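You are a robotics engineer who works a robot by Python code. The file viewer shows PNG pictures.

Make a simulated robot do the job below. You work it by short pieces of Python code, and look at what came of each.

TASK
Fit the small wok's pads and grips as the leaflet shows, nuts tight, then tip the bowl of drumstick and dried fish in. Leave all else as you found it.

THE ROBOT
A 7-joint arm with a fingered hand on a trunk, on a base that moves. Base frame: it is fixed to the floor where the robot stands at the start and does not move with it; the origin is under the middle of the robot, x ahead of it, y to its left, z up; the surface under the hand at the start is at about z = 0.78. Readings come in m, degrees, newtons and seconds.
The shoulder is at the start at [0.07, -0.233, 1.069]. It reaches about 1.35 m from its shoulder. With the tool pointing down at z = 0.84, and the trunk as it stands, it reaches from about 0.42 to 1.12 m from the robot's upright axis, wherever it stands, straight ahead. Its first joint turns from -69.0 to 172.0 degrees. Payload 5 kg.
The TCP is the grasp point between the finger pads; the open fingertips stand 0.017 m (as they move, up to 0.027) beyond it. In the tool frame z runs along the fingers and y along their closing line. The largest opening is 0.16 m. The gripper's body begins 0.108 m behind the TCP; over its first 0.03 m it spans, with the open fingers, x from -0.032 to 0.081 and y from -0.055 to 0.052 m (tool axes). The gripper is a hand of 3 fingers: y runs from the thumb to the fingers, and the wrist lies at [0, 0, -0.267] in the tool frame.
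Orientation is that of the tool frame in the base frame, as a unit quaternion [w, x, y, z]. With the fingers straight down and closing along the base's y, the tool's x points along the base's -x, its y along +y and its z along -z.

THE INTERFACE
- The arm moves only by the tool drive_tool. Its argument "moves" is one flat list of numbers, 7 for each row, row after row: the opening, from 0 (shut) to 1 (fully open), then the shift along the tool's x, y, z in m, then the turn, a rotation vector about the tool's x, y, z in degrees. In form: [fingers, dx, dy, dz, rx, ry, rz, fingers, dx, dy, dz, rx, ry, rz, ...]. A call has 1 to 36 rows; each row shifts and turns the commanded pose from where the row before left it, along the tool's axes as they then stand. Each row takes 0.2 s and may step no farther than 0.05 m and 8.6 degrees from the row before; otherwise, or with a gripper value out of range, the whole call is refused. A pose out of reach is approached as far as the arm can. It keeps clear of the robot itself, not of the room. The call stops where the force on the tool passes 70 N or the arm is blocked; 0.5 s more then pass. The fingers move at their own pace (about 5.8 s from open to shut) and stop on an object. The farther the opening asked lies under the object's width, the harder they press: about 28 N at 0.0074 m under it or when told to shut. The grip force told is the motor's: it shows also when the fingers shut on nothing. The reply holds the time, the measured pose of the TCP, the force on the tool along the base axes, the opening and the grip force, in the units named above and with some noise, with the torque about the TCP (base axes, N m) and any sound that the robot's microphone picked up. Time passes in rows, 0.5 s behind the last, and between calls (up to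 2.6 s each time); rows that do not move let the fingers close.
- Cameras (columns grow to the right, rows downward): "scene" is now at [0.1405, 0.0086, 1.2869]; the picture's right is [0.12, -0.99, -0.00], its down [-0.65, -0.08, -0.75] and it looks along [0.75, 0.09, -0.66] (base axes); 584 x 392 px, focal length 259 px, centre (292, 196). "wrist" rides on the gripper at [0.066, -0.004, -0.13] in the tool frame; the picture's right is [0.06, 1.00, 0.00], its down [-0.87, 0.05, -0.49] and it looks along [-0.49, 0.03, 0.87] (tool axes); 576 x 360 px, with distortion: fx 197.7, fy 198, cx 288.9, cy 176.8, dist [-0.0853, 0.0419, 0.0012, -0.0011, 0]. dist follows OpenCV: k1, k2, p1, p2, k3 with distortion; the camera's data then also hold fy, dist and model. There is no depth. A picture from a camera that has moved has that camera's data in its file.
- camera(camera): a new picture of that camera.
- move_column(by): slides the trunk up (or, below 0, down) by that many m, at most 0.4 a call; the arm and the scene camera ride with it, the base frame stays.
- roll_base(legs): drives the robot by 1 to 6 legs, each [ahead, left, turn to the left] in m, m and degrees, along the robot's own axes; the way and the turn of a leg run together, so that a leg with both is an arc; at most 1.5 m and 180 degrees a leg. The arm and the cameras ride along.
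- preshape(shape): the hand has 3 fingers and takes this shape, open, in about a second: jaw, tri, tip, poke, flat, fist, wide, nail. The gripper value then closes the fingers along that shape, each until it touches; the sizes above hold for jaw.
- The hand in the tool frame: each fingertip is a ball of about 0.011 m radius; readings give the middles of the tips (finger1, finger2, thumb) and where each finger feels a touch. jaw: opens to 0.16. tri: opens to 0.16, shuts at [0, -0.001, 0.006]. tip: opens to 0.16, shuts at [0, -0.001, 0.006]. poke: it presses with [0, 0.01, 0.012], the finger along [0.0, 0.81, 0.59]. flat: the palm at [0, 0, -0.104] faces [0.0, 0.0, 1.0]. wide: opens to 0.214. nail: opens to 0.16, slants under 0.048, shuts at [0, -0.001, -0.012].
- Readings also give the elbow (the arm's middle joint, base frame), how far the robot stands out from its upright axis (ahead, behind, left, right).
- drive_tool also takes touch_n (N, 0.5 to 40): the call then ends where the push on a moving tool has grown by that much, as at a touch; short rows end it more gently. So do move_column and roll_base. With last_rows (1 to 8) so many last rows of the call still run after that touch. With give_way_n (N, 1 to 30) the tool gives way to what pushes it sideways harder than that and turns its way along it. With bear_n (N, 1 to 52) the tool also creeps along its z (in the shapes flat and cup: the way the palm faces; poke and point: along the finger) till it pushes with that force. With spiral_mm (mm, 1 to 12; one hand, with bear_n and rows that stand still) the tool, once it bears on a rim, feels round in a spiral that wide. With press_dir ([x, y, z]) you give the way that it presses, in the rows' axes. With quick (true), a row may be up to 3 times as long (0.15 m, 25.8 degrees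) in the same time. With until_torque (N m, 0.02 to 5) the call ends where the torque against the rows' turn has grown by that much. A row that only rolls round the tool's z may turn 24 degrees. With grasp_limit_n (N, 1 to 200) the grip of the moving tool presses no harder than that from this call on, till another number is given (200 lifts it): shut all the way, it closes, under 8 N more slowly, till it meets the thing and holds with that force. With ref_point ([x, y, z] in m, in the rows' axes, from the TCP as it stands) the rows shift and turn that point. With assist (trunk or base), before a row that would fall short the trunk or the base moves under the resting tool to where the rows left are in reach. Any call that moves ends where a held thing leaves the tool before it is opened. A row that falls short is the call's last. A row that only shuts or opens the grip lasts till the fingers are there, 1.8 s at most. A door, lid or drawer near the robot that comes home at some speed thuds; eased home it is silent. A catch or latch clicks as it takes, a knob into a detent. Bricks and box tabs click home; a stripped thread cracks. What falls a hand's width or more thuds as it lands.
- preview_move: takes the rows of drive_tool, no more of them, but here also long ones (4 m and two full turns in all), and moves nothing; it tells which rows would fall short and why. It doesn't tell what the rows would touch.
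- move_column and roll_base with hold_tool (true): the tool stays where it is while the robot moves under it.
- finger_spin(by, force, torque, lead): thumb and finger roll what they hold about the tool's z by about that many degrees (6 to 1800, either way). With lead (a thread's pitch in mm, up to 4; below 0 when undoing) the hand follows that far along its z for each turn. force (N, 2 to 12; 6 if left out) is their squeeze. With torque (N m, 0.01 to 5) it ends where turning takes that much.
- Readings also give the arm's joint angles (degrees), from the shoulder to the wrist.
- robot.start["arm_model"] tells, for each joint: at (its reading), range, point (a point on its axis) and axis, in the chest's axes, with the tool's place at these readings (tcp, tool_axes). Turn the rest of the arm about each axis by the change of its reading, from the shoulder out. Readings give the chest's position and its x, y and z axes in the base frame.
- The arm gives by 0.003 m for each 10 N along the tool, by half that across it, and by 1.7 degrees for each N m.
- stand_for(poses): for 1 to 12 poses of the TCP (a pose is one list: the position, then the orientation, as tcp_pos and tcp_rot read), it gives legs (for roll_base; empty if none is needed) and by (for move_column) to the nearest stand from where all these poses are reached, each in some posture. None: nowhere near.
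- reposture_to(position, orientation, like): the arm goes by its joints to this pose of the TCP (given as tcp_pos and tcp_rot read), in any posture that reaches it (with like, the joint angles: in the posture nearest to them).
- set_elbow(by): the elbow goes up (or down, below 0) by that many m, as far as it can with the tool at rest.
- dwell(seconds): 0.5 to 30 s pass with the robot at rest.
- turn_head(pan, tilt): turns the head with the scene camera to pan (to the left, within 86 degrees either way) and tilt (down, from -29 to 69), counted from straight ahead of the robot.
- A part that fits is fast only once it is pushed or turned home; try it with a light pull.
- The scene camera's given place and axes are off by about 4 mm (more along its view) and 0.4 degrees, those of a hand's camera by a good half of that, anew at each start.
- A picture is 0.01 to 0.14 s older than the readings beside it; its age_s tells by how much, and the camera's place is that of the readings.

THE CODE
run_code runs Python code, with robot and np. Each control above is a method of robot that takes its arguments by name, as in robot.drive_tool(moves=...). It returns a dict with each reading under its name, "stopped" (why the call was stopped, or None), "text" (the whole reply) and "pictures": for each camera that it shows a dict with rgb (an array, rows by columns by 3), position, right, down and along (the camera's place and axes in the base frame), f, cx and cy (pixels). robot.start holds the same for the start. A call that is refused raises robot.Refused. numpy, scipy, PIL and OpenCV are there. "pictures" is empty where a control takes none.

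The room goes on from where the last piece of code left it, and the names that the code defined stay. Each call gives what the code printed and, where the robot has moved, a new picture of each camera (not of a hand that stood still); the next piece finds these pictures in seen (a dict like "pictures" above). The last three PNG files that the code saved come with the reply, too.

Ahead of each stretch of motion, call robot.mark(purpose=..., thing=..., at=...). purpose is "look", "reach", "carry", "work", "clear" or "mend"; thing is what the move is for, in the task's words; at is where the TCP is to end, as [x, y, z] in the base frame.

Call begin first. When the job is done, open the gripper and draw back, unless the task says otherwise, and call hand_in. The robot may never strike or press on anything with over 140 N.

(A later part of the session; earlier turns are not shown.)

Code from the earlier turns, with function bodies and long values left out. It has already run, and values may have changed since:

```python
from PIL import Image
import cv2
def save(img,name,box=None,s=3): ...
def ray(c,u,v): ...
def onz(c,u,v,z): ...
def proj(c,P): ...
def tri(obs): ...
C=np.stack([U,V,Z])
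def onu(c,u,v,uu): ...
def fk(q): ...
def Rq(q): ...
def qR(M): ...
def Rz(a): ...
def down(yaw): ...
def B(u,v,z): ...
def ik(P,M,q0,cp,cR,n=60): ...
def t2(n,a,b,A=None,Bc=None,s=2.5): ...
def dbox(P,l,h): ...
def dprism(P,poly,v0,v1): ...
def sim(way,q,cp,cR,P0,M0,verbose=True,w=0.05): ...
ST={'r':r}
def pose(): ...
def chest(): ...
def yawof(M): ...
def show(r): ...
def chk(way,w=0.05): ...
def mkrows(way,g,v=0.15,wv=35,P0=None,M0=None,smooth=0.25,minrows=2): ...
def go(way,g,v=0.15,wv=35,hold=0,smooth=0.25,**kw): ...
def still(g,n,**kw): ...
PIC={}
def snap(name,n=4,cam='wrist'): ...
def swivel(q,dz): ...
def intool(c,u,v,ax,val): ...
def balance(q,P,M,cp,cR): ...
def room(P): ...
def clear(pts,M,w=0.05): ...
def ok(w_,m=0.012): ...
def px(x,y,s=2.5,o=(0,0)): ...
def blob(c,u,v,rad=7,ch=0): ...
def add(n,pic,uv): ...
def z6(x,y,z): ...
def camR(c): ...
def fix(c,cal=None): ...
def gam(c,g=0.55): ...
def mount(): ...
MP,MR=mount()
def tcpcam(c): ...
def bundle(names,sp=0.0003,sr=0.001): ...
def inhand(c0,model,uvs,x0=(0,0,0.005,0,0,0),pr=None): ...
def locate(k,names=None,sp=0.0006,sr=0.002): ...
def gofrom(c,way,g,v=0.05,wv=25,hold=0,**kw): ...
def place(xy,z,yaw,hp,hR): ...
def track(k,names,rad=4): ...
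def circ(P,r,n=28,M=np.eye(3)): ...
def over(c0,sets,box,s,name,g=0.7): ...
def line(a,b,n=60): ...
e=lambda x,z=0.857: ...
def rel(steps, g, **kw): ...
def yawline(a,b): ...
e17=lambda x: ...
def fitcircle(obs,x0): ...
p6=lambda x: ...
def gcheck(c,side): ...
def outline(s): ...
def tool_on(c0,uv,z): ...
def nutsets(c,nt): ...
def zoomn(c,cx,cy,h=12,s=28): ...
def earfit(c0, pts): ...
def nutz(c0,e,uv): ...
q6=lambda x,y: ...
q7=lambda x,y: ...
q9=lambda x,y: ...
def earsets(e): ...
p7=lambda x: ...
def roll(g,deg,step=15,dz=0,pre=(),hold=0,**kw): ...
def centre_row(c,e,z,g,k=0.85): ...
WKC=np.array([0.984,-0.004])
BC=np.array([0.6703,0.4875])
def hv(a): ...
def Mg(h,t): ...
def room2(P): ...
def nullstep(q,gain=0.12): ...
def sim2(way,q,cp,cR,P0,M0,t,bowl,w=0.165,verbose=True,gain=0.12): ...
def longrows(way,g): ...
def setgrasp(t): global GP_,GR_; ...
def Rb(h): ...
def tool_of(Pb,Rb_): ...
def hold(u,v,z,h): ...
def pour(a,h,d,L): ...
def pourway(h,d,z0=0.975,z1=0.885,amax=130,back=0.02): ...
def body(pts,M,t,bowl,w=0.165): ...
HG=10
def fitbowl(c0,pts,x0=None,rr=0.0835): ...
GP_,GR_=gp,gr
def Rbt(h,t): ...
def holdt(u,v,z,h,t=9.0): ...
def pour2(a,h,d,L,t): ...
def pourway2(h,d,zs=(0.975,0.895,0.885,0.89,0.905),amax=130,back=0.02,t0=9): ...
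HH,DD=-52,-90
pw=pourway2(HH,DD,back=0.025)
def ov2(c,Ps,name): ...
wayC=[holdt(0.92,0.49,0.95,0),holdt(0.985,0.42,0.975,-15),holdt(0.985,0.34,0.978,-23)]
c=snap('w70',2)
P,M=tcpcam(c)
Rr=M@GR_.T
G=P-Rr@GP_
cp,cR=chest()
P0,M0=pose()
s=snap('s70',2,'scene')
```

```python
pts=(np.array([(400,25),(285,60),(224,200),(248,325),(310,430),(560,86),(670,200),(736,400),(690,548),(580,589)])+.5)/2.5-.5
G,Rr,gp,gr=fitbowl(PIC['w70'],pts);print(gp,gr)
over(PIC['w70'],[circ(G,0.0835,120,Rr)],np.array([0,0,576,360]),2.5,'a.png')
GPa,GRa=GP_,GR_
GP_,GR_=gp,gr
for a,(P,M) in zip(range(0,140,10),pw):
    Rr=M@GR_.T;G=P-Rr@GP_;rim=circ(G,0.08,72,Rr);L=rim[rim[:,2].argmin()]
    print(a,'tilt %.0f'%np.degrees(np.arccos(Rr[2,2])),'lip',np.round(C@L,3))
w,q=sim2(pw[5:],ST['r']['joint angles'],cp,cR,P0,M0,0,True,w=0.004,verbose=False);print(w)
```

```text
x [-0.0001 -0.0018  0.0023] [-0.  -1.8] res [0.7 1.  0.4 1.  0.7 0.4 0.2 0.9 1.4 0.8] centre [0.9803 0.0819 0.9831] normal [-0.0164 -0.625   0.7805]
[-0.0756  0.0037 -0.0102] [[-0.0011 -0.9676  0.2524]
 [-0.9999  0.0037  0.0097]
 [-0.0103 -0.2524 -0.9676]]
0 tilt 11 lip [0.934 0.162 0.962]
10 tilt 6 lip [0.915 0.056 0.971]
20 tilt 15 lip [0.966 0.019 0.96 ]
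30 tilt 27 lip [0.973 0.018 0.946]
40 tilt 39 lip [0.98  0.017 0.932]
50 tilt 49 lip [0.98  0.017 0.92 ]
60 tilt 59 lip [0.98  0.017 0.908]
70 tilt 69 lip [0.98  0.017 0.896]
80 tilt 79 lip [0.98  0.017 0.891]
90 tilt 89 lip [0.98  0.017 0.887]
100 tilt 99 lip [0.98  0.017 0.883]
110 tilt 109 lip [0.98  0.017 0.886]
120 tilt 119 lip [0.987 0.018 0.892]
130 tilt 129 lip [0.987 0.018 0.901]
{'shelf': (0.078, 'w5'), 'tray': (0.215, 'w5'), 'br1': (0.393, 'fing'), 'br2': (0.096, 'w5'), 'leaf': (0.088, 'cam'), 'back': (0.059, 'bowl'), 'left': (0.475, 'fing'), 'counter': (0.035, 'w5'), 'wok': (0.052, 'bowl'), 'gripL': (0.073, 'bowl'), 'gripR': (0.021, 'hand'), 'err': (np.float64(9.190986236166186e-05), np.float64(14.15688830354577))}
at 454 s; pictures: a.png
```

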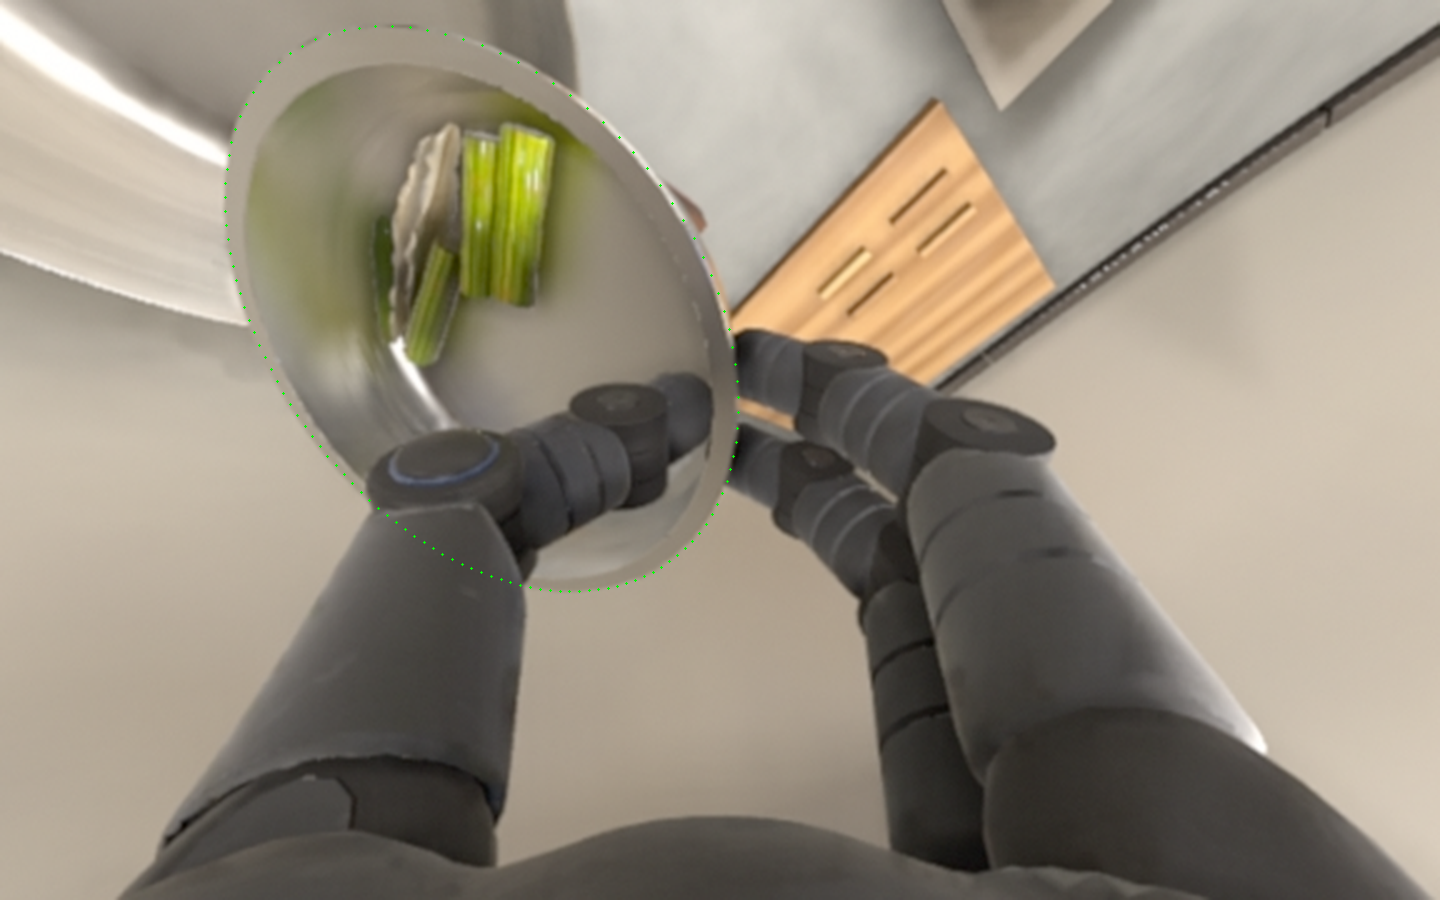

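```python
xy=WKC+np.array([0,0.025])
def PW(a): return pour2(a,HH,DD,(xy[0],xy[1],np.interp(a,[0,40,70,100,115,130],[0.975,0.93,0.888,0.873,0.882,0.905])),np.interp(a,[0,40],[9,0]))
way=[PW(a) for a in (50,60,70,80,90,100,108,115)]
w,q=sim2(way,ST['r']['joint angles'],cp,cR,P0,M0,0,True,w=0.004,verbose=False);print(w)
assert min(v[0] for k,v in w.items() if k!='err')>0.025
robot.mark(purpose="work",thing="tip the bowl of drumstick and dried fish into the wok",at=[float(x) for x in way[-1][0]])
go(way,0.0,v=0.08,wv=13,hold=3)
c=snap('w71',2)
P,M=tcpcam(c);Rr=M@GR_.T;G=P-Rr@GP_
over(c,[circ(G,0.0835,120,Rr),circ(B(*WKC,0.861),0.122,120)],np.array([0,0,576,360]),2.5,'a.png')
s=snap('s71',2,'scene');save(s['rgb'],'b.png',(280,110,460,240),6)
```

```text
{'shelf': (0.082, 'w5'), 'tray': (0.223, 'w5'), 'br1': (0.394, 'fing'), 'br2': (0.096, 'w5'), 'leaf': (0.09, 'cam'), 'back': (0.058, 'bowl'), 'left': (0.474, 'bowl'), 'counter': (0.114, 'w5'), 'wok': (0.046, 'bowl'), 'gripL': (0.069, 'bowl'), 'gripR': (0.04, 'hand'), 'err': (np.float64(8.781461436329888e-05), np.float64(13.146722415797338))}
t 460.7 uvz [ 0.9404 -0.0313  1.0139] yaw 98.9 zax [0.158 0.96  0.231] F [ 0.1 -0.2 -1.8] T [-0.03  0.05  0.03] w 0.0009 g 26.1 q [57.2, 66.1, -91.2, 89.5, 37.0, 54.1, 51.6] elb [ 0.49 -0.5   1.18] stop None
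    mean force: [0.45, -0.03, -1.32]
    fingertips: [[0.0144, 0.0105, 0.0063], [-0.0154, 0.0065, 0.0053], [0.0003, -0.0106, 0.0035]]
    touch: [[0.0159, 0.0024, 0.0055], [-0.0139, -0.0012, 0.0047], [-0.0012, -0.0035, 0.005]]
Traceback (most recent call last):
  File "code107", line 10, in <module>
    over(c,[circ(G,0.0835,120,Rr),circ(B(*WKC,0.861),0.122,120)],np.array([0,0,576,360]),2.5,'a.png')
    ~~~~^^^^^^^^^^^^^^^^^^^^^^^^^^^^^^^^^^^^^^^^^^^^^^^^^^^^^^^^^^^^^^^^^^^^^^^^^^^^^^^^^^^^^^^^^^^^^
  File "code27", line 16, in over
    for x in proj(c,S): cv2.circle(im,tuple(np.round((x-box[:2]+.5)*s-.5).astype(int).tolist()),1,cols[i%4],-1)
                        ~~~~~~~~~~^^^^^^^^^^^^^^^^^^^^^^^^^^^^^^^^^^^^^^^^^^^^^^^^^^^^^^^^^^^^^^^^^^^^^^^^^^^^^
cv2.error: OpenCV(4.12.0) :-1: error: (-5:Bad argument) in function 'circle'
> Overload resolution failed:
>  - Can't parse 'center'. Sequence item with index 0 has a wrong type
>  - Can't parse 'center'. Sequence item with index 0 has a wrong type
at 461 s; pictures: scene, wrist
```

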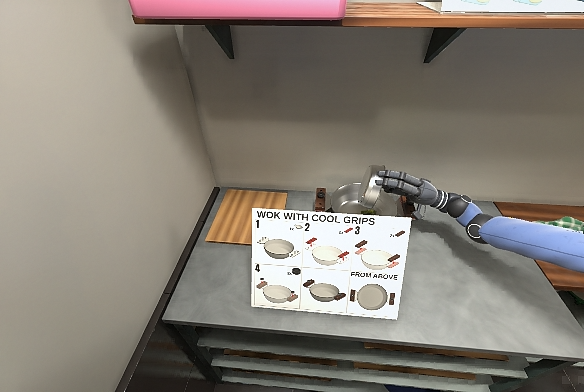

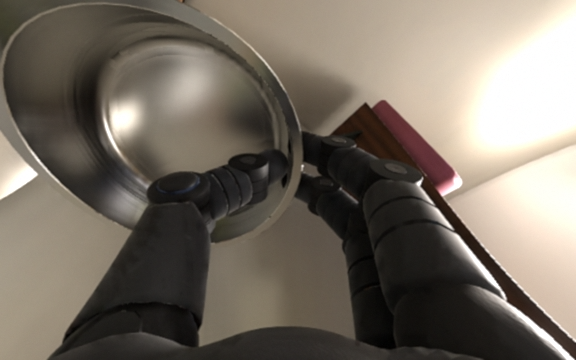

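```python
save(gam(PIC['w71'],0.6),'a.png',None,2.5)
s=snap('s71',2,'scene');save(s['rgb'],'b.png',(300,140,460,250),8)
```

```text
at 461 s; pictures: a.png, b.png
```

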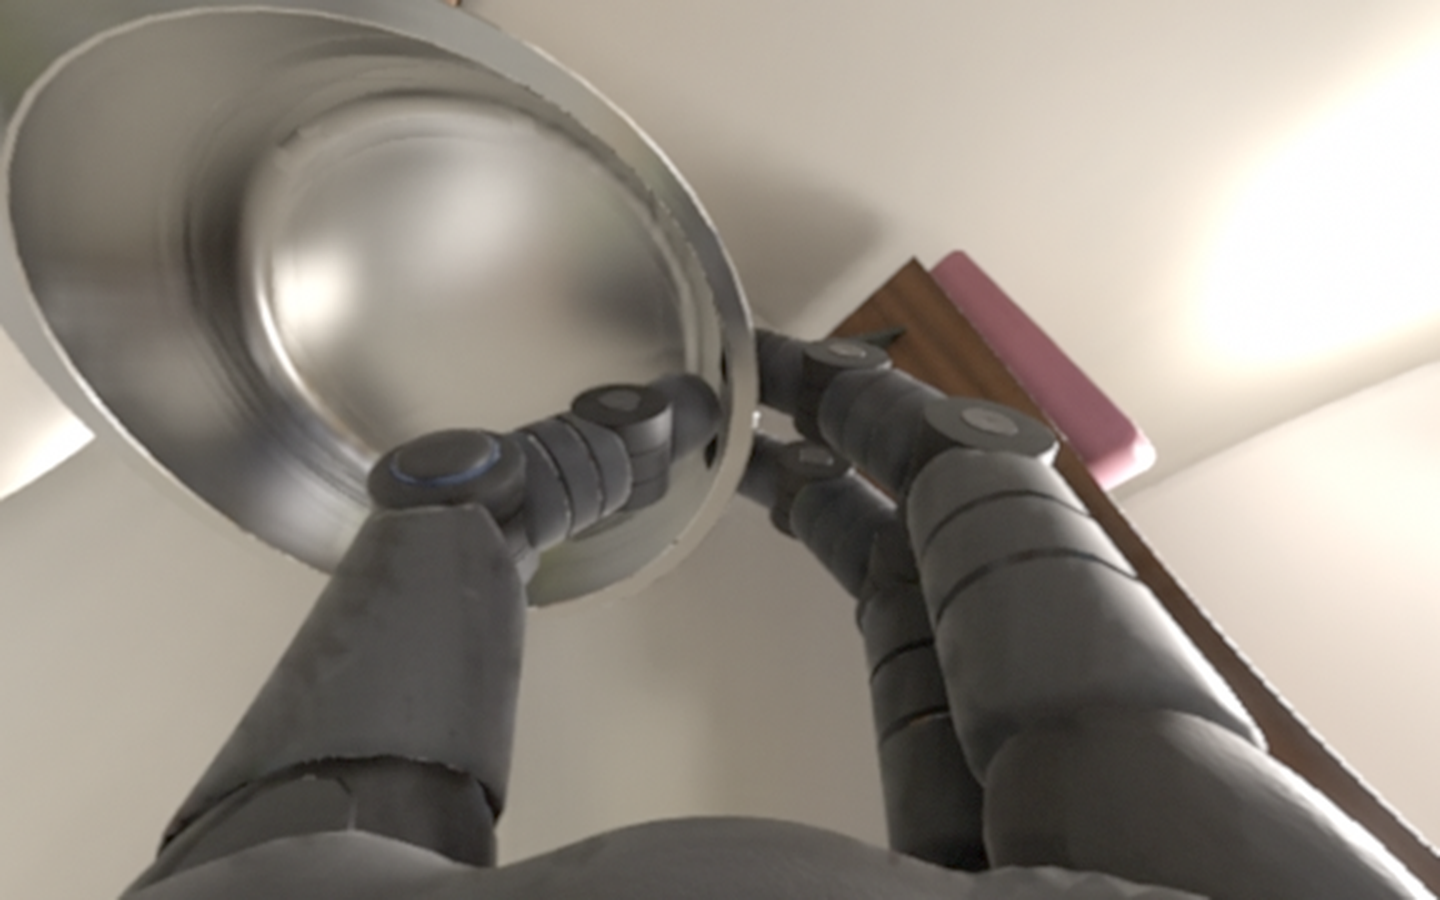

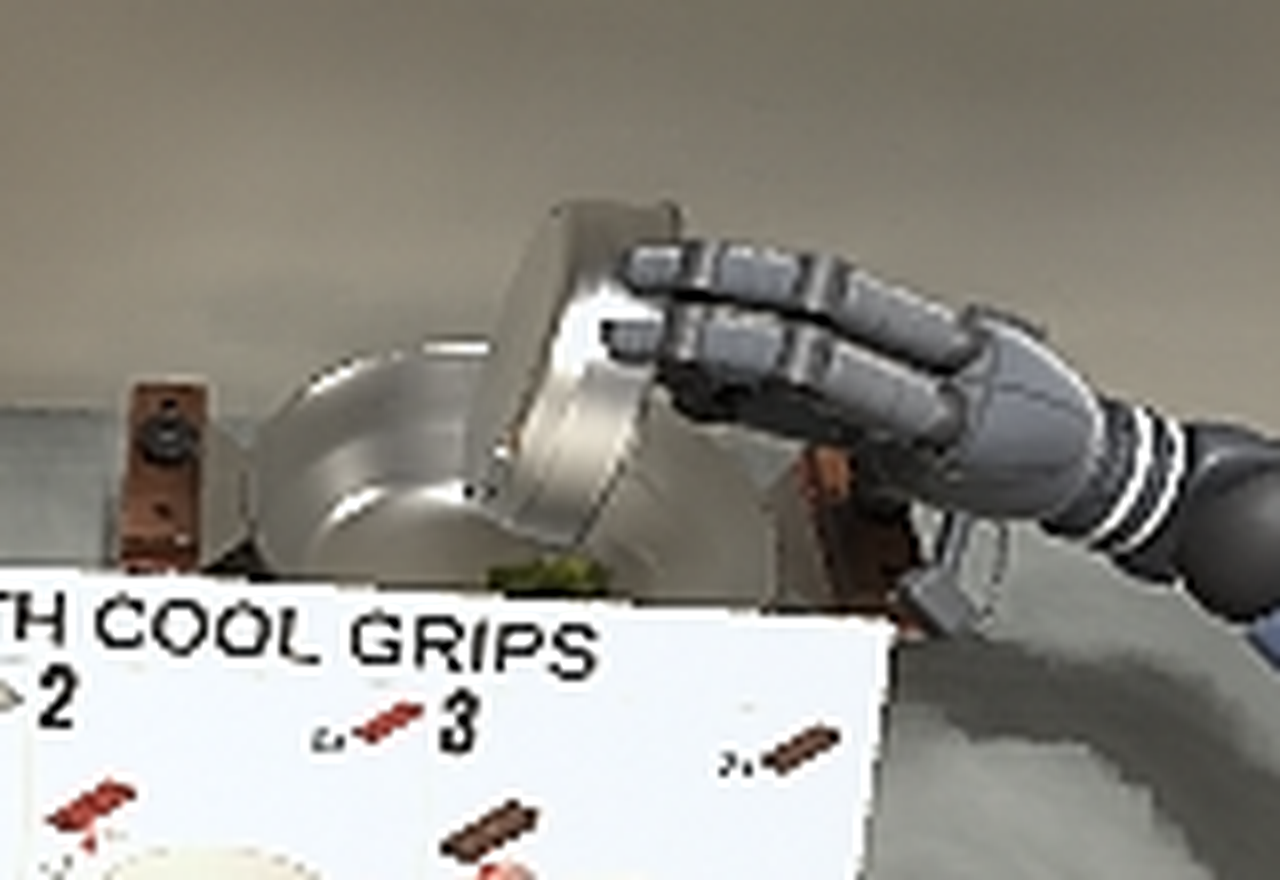

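```python
def over(c0,sets,box,s,name,g=0.7):
    c=fix(c0) if 'dist' in c0 else c0;box=np.array(box);im=Image.fromarray(gam(c0,g).astype(np.uint8)).crop(tuple(box));im=np.array(im.resize((int(im.width*s),int(im.height*s)),Image.LANCZOS))
    cols=[(0,255,0),(0,200,255),(255,255,0),(255,0,255)]
    for i,S in enumerate(sets):
        S=np.atleast_2d(S);d=S-c['position'];S=S[d@c['along']>0.3*np.linalg.norm(d,axis=1)]
        if len(S)==0:continue
        for x in proj(c,S): cv2.circle(im,tuple(np.round((x-box[:2]+.5)*s-.5).astype(int).tolist()),1,cols[i%4],-1)
    Image.fromarray(im).save(name)
pts=(np.array([(470,12),(600,90),(700,205),(757,380),(735,492),(660,582),(95,435),(0,325)])+.5)/2.5-.5
G,Rr,gp,gr=fitbowl(PIC['w71'],pts);print(gp,gr)
pts=(np.array([(250,5),(50,70),(8,180),(50,350),(200,505),(330,572),(560,604),(680,535),(726,400),(650,190),(450,45)])+.5)/2.5-.5
G2,Rr2,gp2,gr2=fitbowl(PIC['w71'],pts,rr=0.0765);print(gp2,gr2)
over(PIC['w71'],[circ(G,0.0835,120,Rr),circ(G2,0.0765,120,Rr2),circ(G2,0.0835,120,Rr2)],[0,0,576,360],2.5,'a.png')
```

```text
x [-0.0083 -0.003   0.0233] [ -0.8 -17.5] res [0.7 0.8 0.1 0.3 0.3 0.4 0.4 0.4] centre [ 0.977  -0.0366  0.9488] normal [-0.171  -0.9689 -0.179 ]
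[-0.0743  0.007  -0.0115] [[-0.0063 -0.9987 -0.0509]
 [-0.9997  0.0051  0.0235]
 [-0.0232  0.0511 -0.9984]]
x [-0.0077 -0.0039  0.0225] [ -0.1 -18.7] res [0.3 0.5 1.7 2.4 0.4 2.5 0.6 1.3 1.  0.2 0.4] centre [ 0.9767 -0.0354  0.9483] normal [-0.1922 -0.9666 -0.1693]
[-0.0748  0.0076 -0.0091] [[-0.0047 -0.9975 -0.0711]
 [-0.9999  0.0039  0.0116]
 [-0.0113  0.0712 -0.9974]]
at 461 s; pictures: a.png
```

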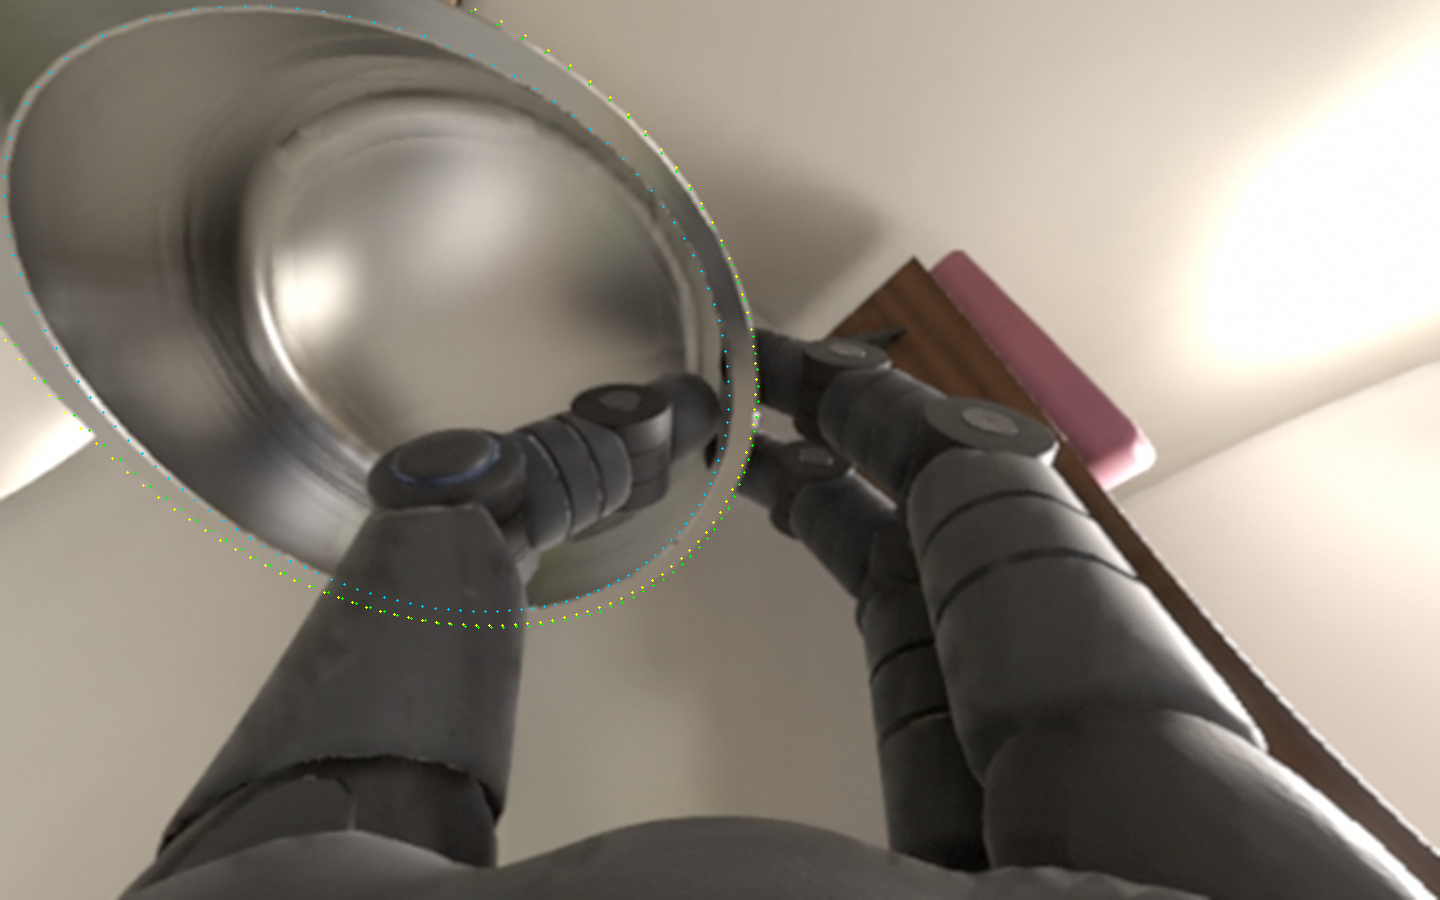

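```python
GPb,GRb=gp,gr
GP_,GR_=GPa,GRa
def vcam(P,M):
    c=dict(PIC['w70']);c['position']=P+M@MP;c['right'],c['down'],c['along']=(M@MR).T;return c
cp,cR=chest();P0,M0=pose()
back=[(B(0.942,-0.03,1.022),PW(95)[1]),(B(0.946,-0.03,1.02),PW(70)[1]),(B(0.95,-0.025,1.008),PW(45)[1]),(B(0.95,-0.015,0.99),PW(22)[1])]
wayB=[(B(0.942,0.08,0.975),PW(3)[1]),holdt(0.985,0.22,0.988,-35),holdt(0.985,0.42,0.975,-15),holdt(0.92,0.49,0.95,0),holdt(0.6684,0.4876,0.89,HG)]
for nm,(a_,b_) in dict(a=(GPa,GRa),b=(GPb,GRb)).items():
    GP_,GR_=a_,b_
    w,q=sim2(back+wayB,ST['r']['joint angles'],cp,cR,P0,M0,0,True,w=0.004,verbose=nm=='a');print({k:v for k,v in w.items() if v[0]<0.05})
GP_,GR_=GPa,GRa
sets=[circ(B(*WKC,0.861),0.122,200),circ(B(*WKC,0.785),0.085,200),circ(B(*WKC,0.785),0.04,200)]
over(vcam(*back[-1]),sets,[0,0,576,360],1.5,'a.png');over(vcam(*back[-2]),sets,[0,0,576,360],1.5,'b.png');over(vcam(B(0.95,-0.0,0.975),PW(3)[1]),sets,[0,0,576,360],1.5,'c.png')
```

```text
[ 0.942 -0.03   1.022] [  80.   72. -106.   97.    7.   45.   35.] e0.0000 elb [ 0.48 -0.53  1.27] w5 [ 0.82 -0.34  1.09] {}
[ 0.946 -0.03   1.02 ] [ 100.   70. -114.  102.  -23.   32.   23.] e0.0000 elb [ 0.5  -0.52  1.34] w5 [ 0.84 -0.3   1.22] {'wok': (0.04, 'bowl')}
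[ 0.95  -0.025  1.008] [ 110.   62. -118.  105.  -45.   17.   22.] e0.0000 elb [ 0.56 -0.48  1.4 ] w5 [ 0.86 -0.2   1.31] {'wok': (0.035, 'bowl'), 'gripR': (0.026, 'bowl')}
[ 0.95  -0.015  0.99 ] [ 114.   48. -123.  107.  -61.    2.   30.] e0.0000 elb [ 0.63 -0.39  1.46] w5 [ 0.87 -0.05  1.34] {'shelf': (0.04, 'w5'), 'wok': (0.039, 'bowl'), 'gripR': (0.029, 'bowl')}
[0.942 0.08  0.975] [ 113.   25. -125.  104.  -76.   -3.   45.] e0.0000 elb [ 0.73 -0.18  1.5 ] w5 [0.85 0.18 1.31] {'shelf': (0.044, 'w5')}
[0.926 0.263 0.966] [ 112.    7. -124.   99.  -73.   -3.   40.] e0.0000 elb [ 0.74 -0.01  1.51] w5 [0.8  0.35 1.29] {'tray': (0.027, 'fore'), 'gripL': (0.043, 'bowl')}
[0.915 0.441 0.953] [ 110.   -5. -122.   89.  -67.   -3.   26.] e0.0000 elb [0.73 0.11 1.49] w5 [0.77 0.48 1.28] {'tray': (0.031, 'fore')}
[0.847 0.492 0.928] [ 110.   -8. -122.   95.  -62.   -8.   20.] e0.0000 elb [0.72 0.13 1.49] w5 [0.7  0.49 1.26] {}
[0.596 0.477 0.868] [ 107.  -17. -119.  118.  -69.  -20.   41.] e0.0000 elb [0.69 0.22 1.45] w5 [0.46 0.47 1.2 ] {}
{'shelf': (0.04, 'w5'), 'tray': (0.027, 'fore'), 'leaf': (0.049, 'cam'), 'back': (0.047, 'bowl'), 'wok': (0.035, 'bowl'), 'gripL': (0.043, 'bowl'), 'gripR': (0.026, 'bowl'), 'err': (np.float64(3.621505526857854e-05), np.float64(11.114733776567512))}
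{'shelf': (0.04, 'w5'), 'tray': (0.027, 'fore'), 'leaf': (0.049, 'cam'), 'wok': (0.036, 'bowl'), 'gripR': (0.026, 'bowl'), 'err': (np.float64(3.621505526857854e-05), np.float64(11.114733776567512))}
at 461 s; pictures: a.png, b.png, c.png
```

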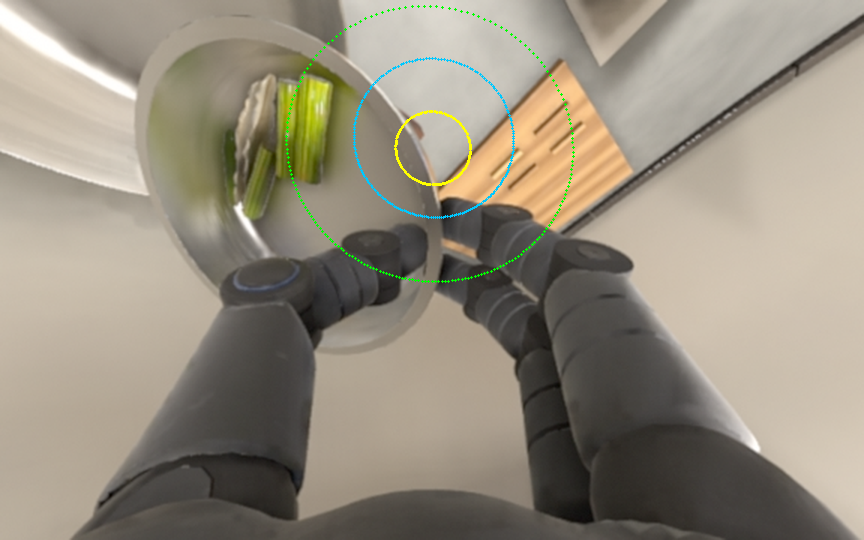

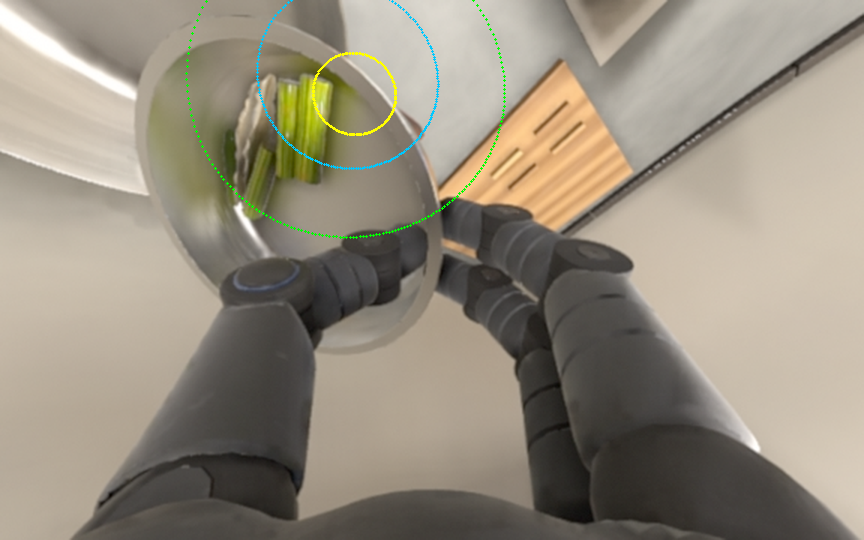

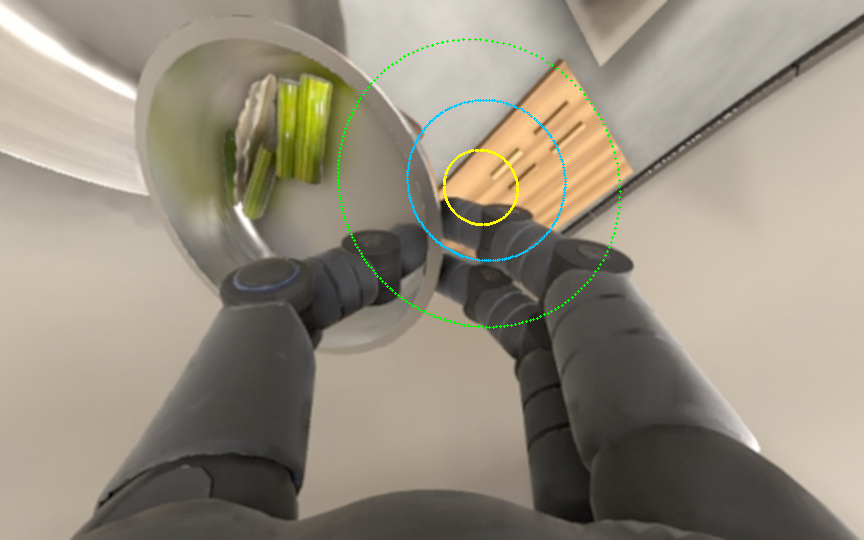

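```python
print(C@onz(PIC['s71'],368.7,212.5,0.795))
back=[(B(0.942,-0.03,1.028),PW(95)[1]),(B(0.946,-0.03,1.034),PW(70)[1]),(B(0.95,-0.035,1.022),PW(45)[1]),(B(0.953,-0.04,0.998),PW(14)[1])]
ok=True
for nm,(a_,b_) in dict(a=(GPa,GRa),b=(GPb,GRb)).items():
    GP_,GR_=a_,b_
    w,q=sim2(back,ST['r']['joint angles'],cp,cR,P0,M0,0,True,w=0.004,verbose=False);print({k:v for k,v in w.items() if v[0]<0.05})
    ok&=min(v[0] for k,v in w.items() if k!='err')>0.028
GP_,GR_=GPa,GRa
assert ok
robot.mark(purpose="carry",thing="empty bowl back to its place",at=[float(x) for x in hold(*BC,0.8255,HG)[0]])
go(back,0.0,v=0.08,wv=26)
c=snap('w72',4);save(gam(c,0.7),'a.png',None,2.5)
s=snap('s72',2,'scene');save(s['rgb'],'b.png',(300,140,460,250),8)
```

```text
[ 0.992  -0.0489  0.795 ]
{'shelf': (0.027, 'w5'), 'br2': (0.048, 'w5'), 'back': (0.045, 'bowl'), 'wok': (0.046, 'bowl'), 'gripR': (0.029, 'bowl'), 'err': (np.float64(2.3383680132260996e-05), np.float64(11.32821829653582))}
{'shelf': (0.027, 'w5'), 'br2': (0.048, 'w5'), 'wok': (0.043, 'bowl'), 'gripR': (0.037, 'bowl'), 'err': (np.float64(2.3383680132260996e-05), np.float64(11.32821829653582))}
Traceback (most recent call last):
  File "code111", line 9, in <module>
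    assert ok
           ^^
AssertionError
at 461 s; pictures: none, as the robot has not moved
```

```python
pc=circ(B(0.985,-0.045,0.79),0.04,100)
for i,(p_,a,dy) in enumerate([((0.945,-0.04,0.995),10,0),((0.95,-0.045,0.995),3,0),((0.95,-0.06,0.995),3,0)]):
    M=Rz(dy)@PW(a)[1]
    bk=back[:3]+[(B(*p_),M)]
    w,q=sim2(bk,ST['r']['joint angles'],cp,cR,P0,M0,0,True,w=0.004,verbose=False);print({k:v for k,v in w.items() if v[0]<0.05})
    over(vcam(*bk[-1]),sets[:2]+[pc],[0,0,576,360],1.5,'abc'[i]+'.png')
```

```text
{'shelf': (0.03, 'w5'), 'br2': (0.048, 'w5'), 'back': (0.047, 'bowl'), 'wok': (0.046, 'bowl'), 'gripR': (0.029, 'bowl'), 'err': (np.float64(2.3383680132260996e-05), np.float64(11.32821829653582))}
{'shelf': (0.026, 'w5'), 'br2': (0.046, 'w5'), 'back': (0.047, 'bowl'), 'wok': (0.046, 'bowl'), 'gripR': (0.029, 'bowl'), 'err': (np.float64(2.3383680132260996e-05), np.float64(11.32821829653582))}
{'shelf': (0.026, 'w5'), 'br2': (0.046, 'w5'), 'back': (0.047, 'bowl'), 'wok': (0.046, 'bowl'), 'gripR': (0.028, 'bowl'), 'err': (np.float64(2.3383680132260996e-05), np.float64(11.32821829653582))}
at 461 s; pictures: a.png, b.png, c.png
```

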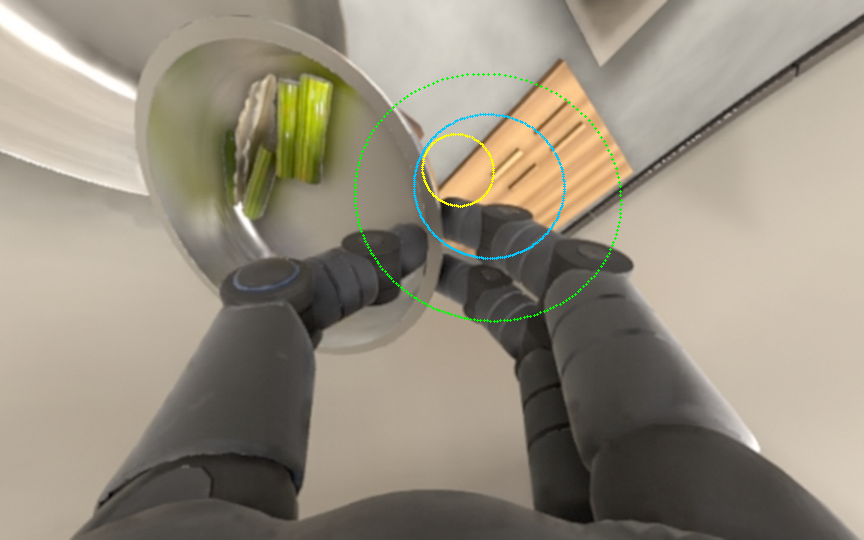

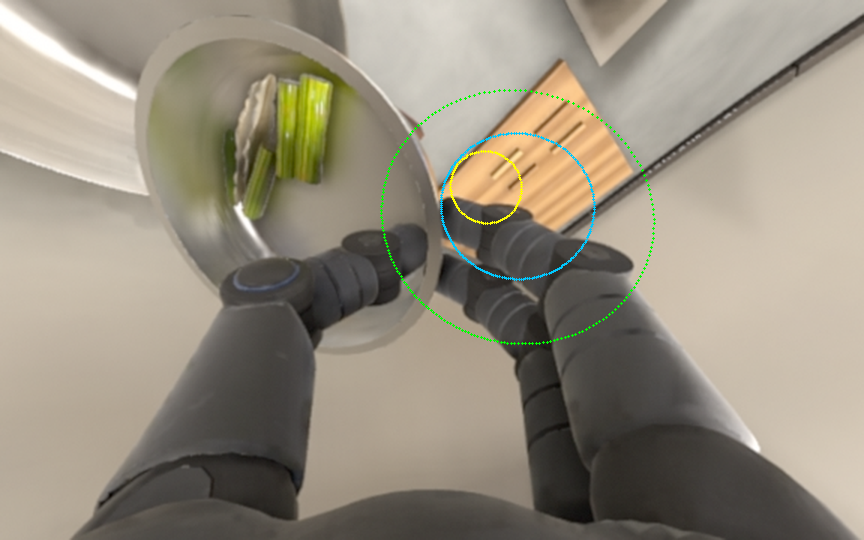

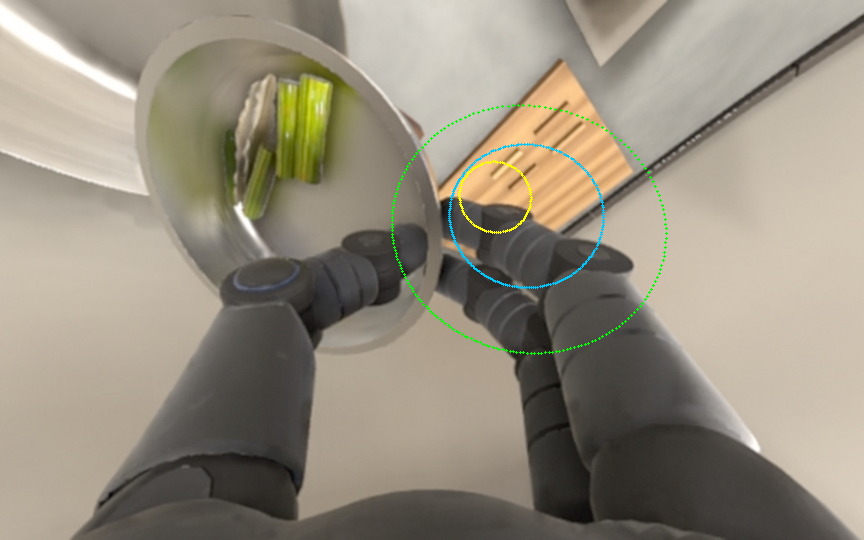

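```python
bk=back[:2]+[(B(0.946,-0.03,1.02),PW(45)[1]),(B(0.954,-0.025,0.984),PW(3)[1])]
w,q=sim2(bk,ST['r']['joint angles'],cp,cR,P0,M0,0,True,w=0.004,verbose=False);print({k:v for k,v in w.items() if v[0]<0.05})
assert min(v[0] for k,v in w.items() if k!='err')>0.026
robot.mark(purpose="carry",thing="empty bowl back to its place",at=[float(x) for x in hold(*BC,0.8255,HG)[0]])
go(bk,0.0,v=0.08,wv=26)
c=snap('w72',4);save(gam(c,0.7),'a.png',None,2.5)
s=snap('s72',2,'scene');save(s['rgb'],'b.png',(300,140,460,250),8)
save(gam(c,0.8),'c.png',(250,50,420,170),8)
```

```text
{'shelf': (0.032, 'w5'), 'back': (0.045, 'bowl'), 'wok': (0.047, 'bowl'), 'gripR': (0.032, 'bowl'), 'err': (np.float64(2.387556052760296e-05), np.float64(11.32821829653582))}
t 466.3 uvz [ 0.9553 -0.0238  0.9837] yaw 36.8 zax [ 0.27  -0.273 -0.924] F [-0.8  0.2 -1.6] T [0.03 0.05 0.  ] w 0.0005 g 25.6 q [113.9, 35.8, -124.8, 106.7, -76.7, -7.0, 37.3] elb [ 0.69 -0.28  1.49] stop None
    fingertips: [[0.0157, 0.01, 0.0051], [-0.0154, 0.0065, 0.0053], [0.0003, -0.0118, 0.0047]]
    touch: [[0.015, 0.0006, 0.0066], [-0.0146, -0.0005, 0.0069], [-0.0015, -0.0031, 0.0024]]
at 466 s; pictures: scene, wrist, a.png, b.png, c.png
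```

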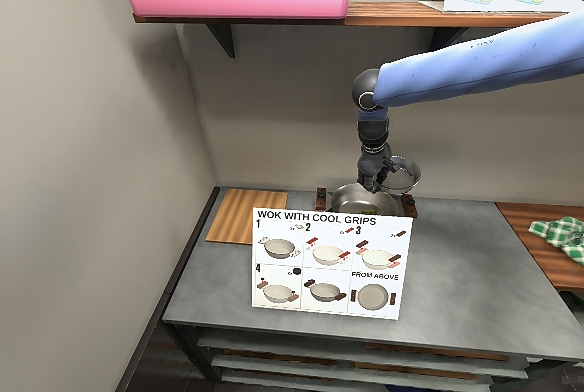

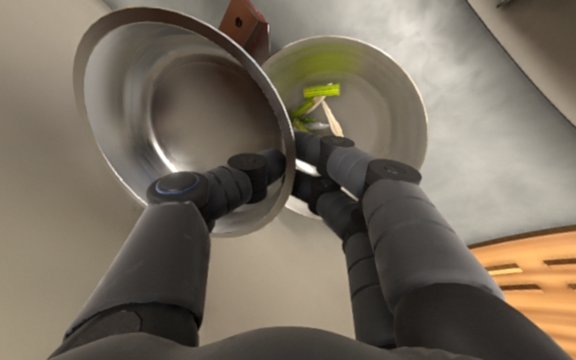

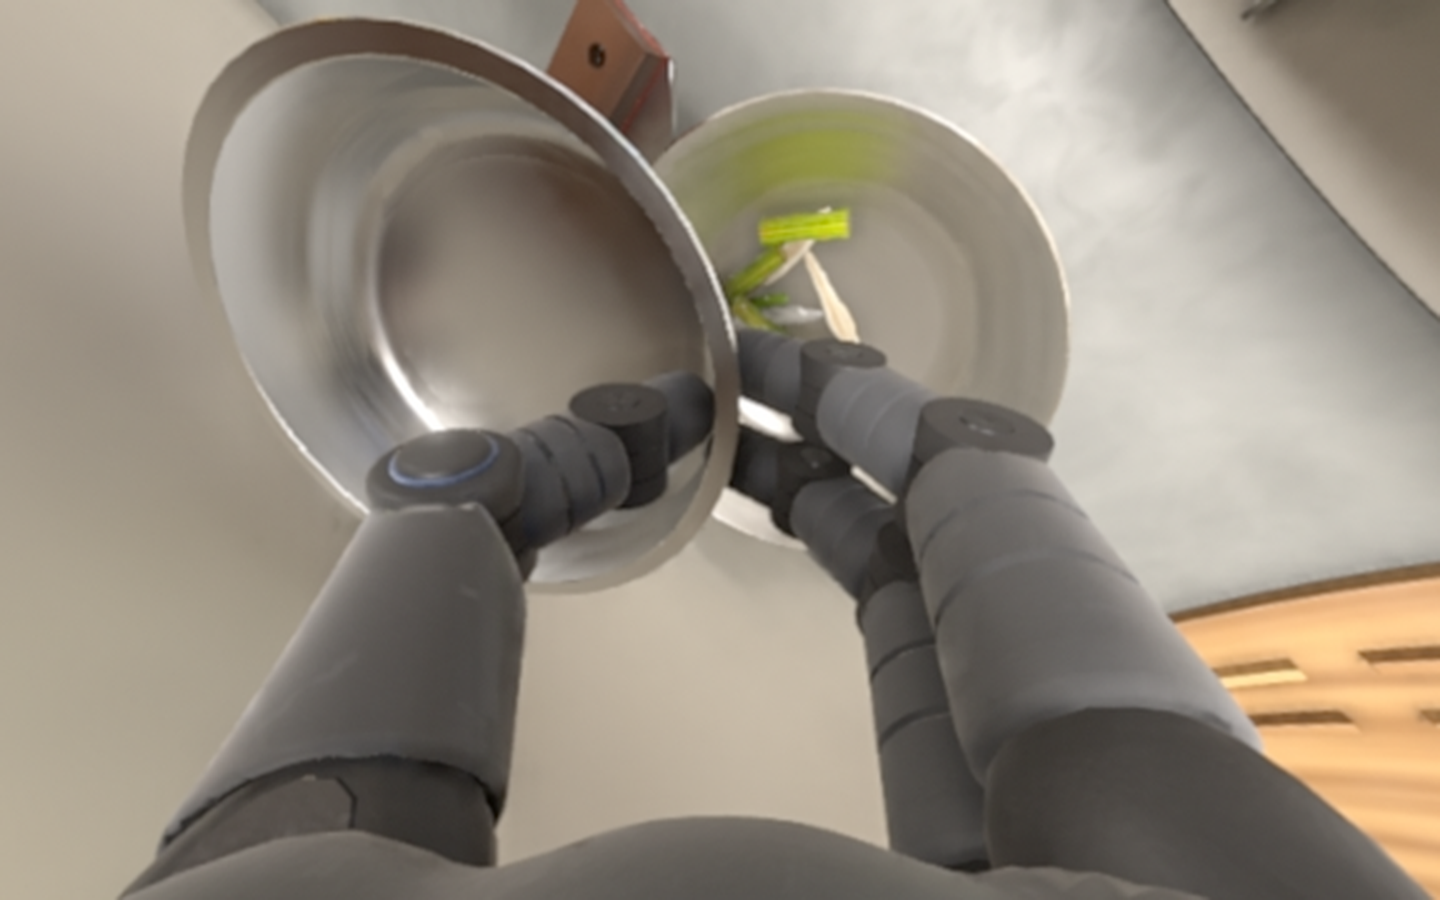

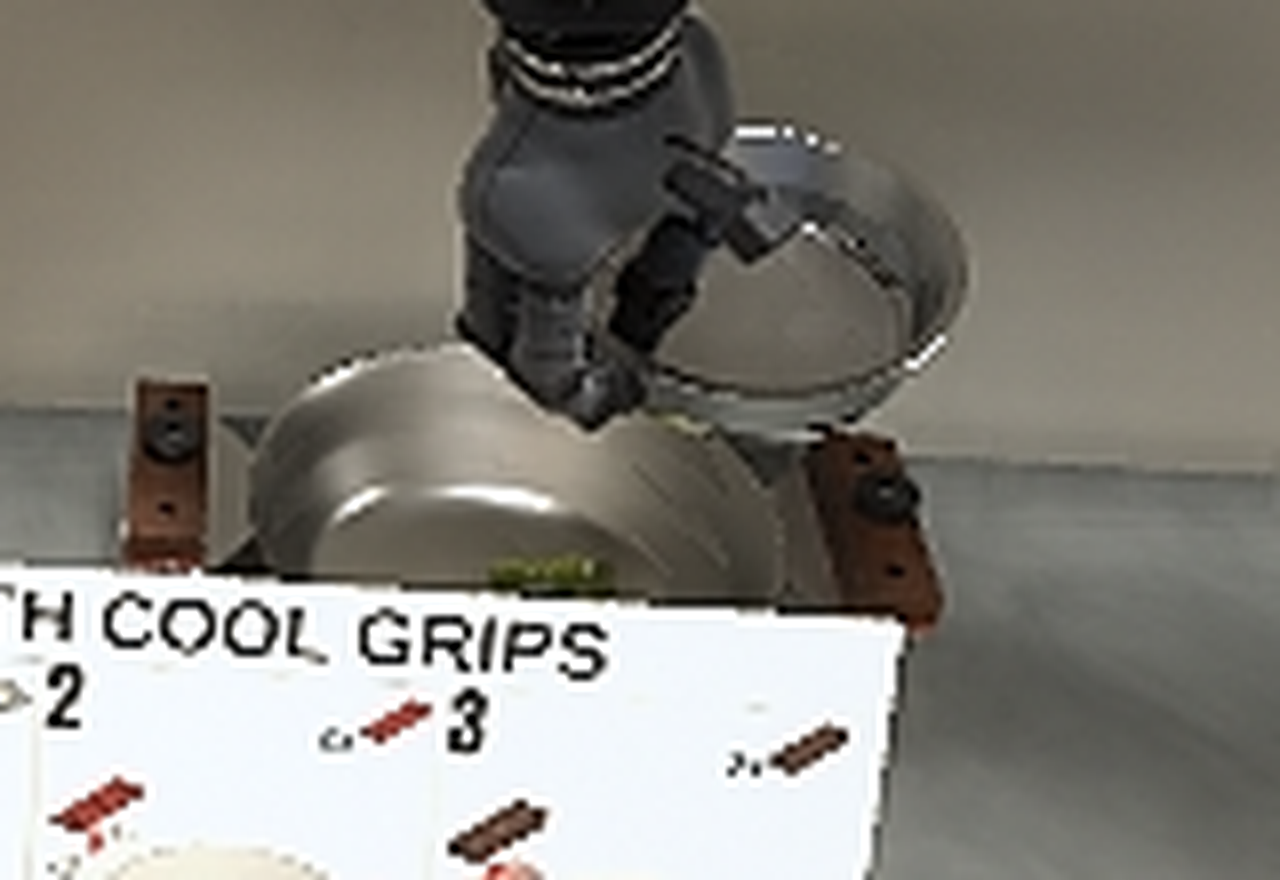

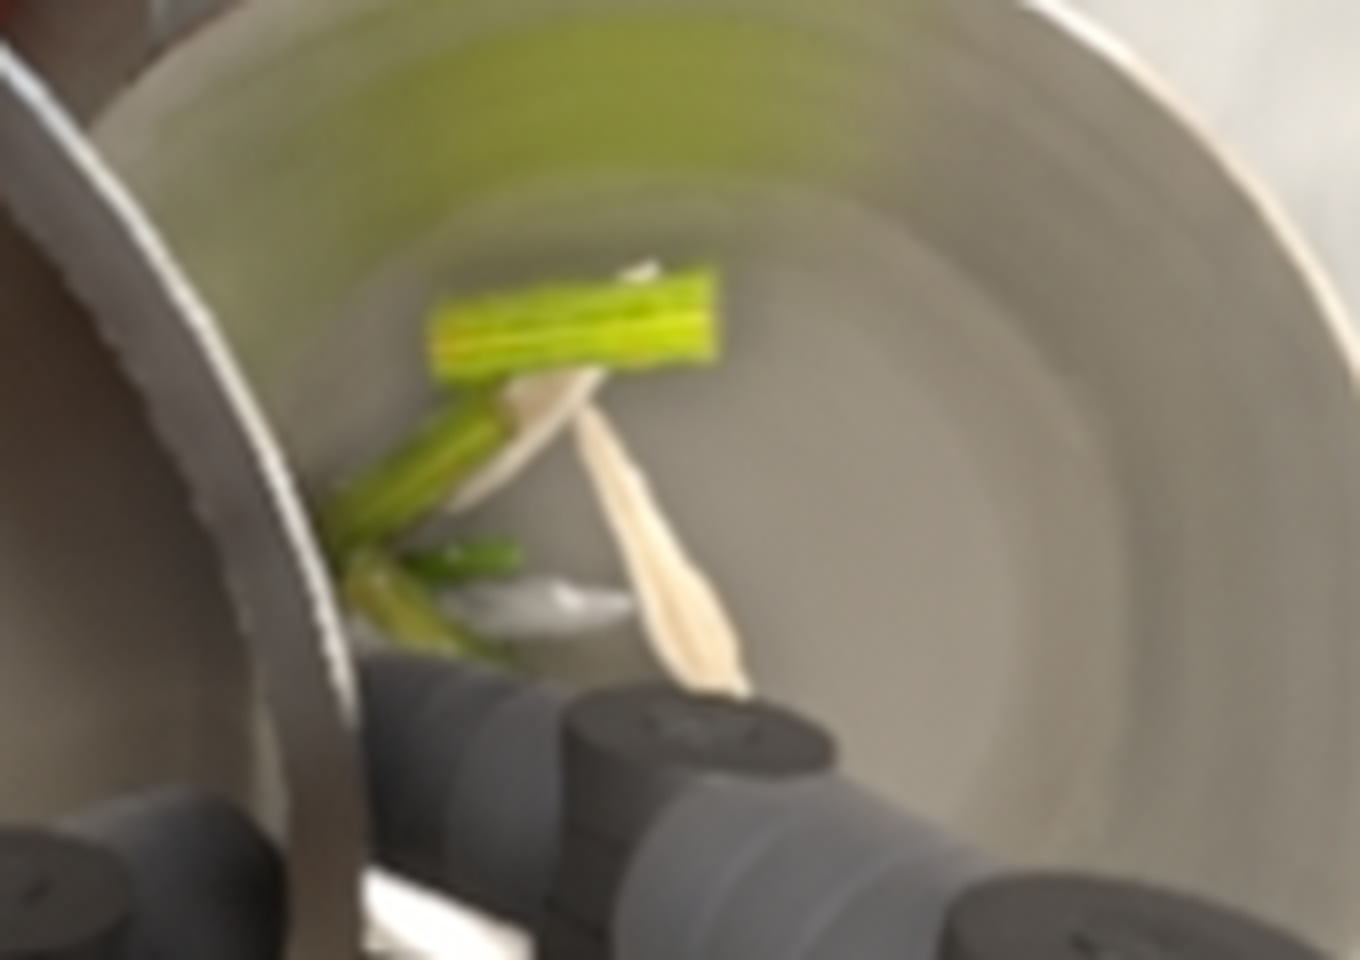

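```python
pts=(np.array([(350,17),(240,55),(182,190),(212,310),(300,465),(520,58),(660,180),(739,380),(705,525),(580,592)])+.5)/2.5-.5
G,Rr,gp,gr=fitbowl(PIC['w72'],pts);print(gp,gr)
GPc,GRc=gp,gr
GP_,GR_=GPa,GRa
wayB=[(B(0.94,0.14,0.96),PW(0)[1]),holdt(0.985,0.22,0.978,-35),holdt(0.985,0.42,0.968,-15),holdt(0.92,0.49,0.945,0)]
GP_,GR_=GPc,GRc
wayB+=[holdt(0.70,0.488,0.885,HG-2,5),holdt(*BC,0.85,HG,1)]
cp,cR=chest();P0,M0=pose()
for nm,(a_,b_) in dict(a=(GPa,GRa),c=(GPc,GRc)).items():
    GP_,GR_=a_,b_
    w,q=sim2(wayB,ST['r']['joint angles'],cp,cR,P0,M0,0,True,w=0.004,verbose=nm=='c');print({k:v for k,v in w.items() if v[0]<0.05})
print(robot.preview_move(moves=longrows(wayB,0.0))['text'], len(mkrows(wayB,0.0,0.14,30)))
```

```text
x [-0.0005 -0.0025  0.0062] [-0.  -5.9] res [0.5 0.  0.9 1.6 1.  0.6 0.1 0.4 0.6 0.4] centre [ 0.9937 -0.0828  1.0085] normal [-0.1544  0.1373  0.9784]
[-0.0761  0.0044 -0.0087] [[-0.0018 -0.983   0.1839]
 [-0.9999  0.0036  0.0095]
 [-0.01   -0.1838 -0.9829]]
{'tray': (0.028, 'fore'), 'leaf': (0.049, 'cam'), 'back': (0.046, 'bowl'), 'counter': (0.041, 'fing'), 'gripL': (0.031, 'bowl'), 'err': (np.float64(2.875168339659762e-06), np.float64(3.5239031939919485))}
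[0.94 0.14 0.96] [ 111.   16. -126.  100.  -77.   -2.   49.] e0.0000 elb [ 0.75 -0.1   1.49] w5 [0.84 0.26 1.29] {'tray': (0.039, 'fore'), 'gripL': (0.033, 'bowl')}
[0.926 0.263 0.956] [ 111.    7. -125.   99.  -72.   -3.   41.] e0.0000 elb [ 0.75 -0.01  1.5 ] w5 [0.8  0.35 1.28] {'tray': (0.028, 'fore'), 'gripL': (0.032, 'bowl')}
[0.915 0.441 0.946] [ 110.   -5. -122.   89.  -67.   -3.   26.] e0.0000 elb [0.73 0.11 1.48] w5 [0.77 0.48 1.27] {'tray': (0.031, 'fore')}
[0.847 0.492 0.923] [ 109.   -8. -122.   95.  -62.   -8.   20.] e0.0000 elb [0.72 0.13 1.48] w5 [0.7  0.49 1.25] {}
[0.625 0.482 0.87 ] [ 106.  -11. -118.  113.  -63.  -10.   31.] e0.0000 elb [0.72 0.17 1.45] w5 [0.54 0.48 1.22] {}
[0.595 0.479 0.84 ] [ 104.  -11. -118.  113.  -62.  -10.   29.] e0.0000 elb [0.72 0.17 1.43] w5 [0.54 0.47 1.2 ] {'counter': (0.041, 'fing')}
{'tray': (0.028, 'fore'), 'leaf': (0.049, 'cam'), 'back': (0.049, 'bowl'), 'counter': (0.041, 'fing'), 'gripL': (0.032, 'bowl'), 'err': (np.float64(2.875168339659762e-06), np.float64(3.5239031939919485))}
every row is in reach
fingertips at the last pose, as now bent (base frame): [[0.722, 0.205, 0.833], [0.731, 0.234, 0.834], [0.745, 0.215, 0.839]] 31
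at 466 s; pictures: scene, wrist
```

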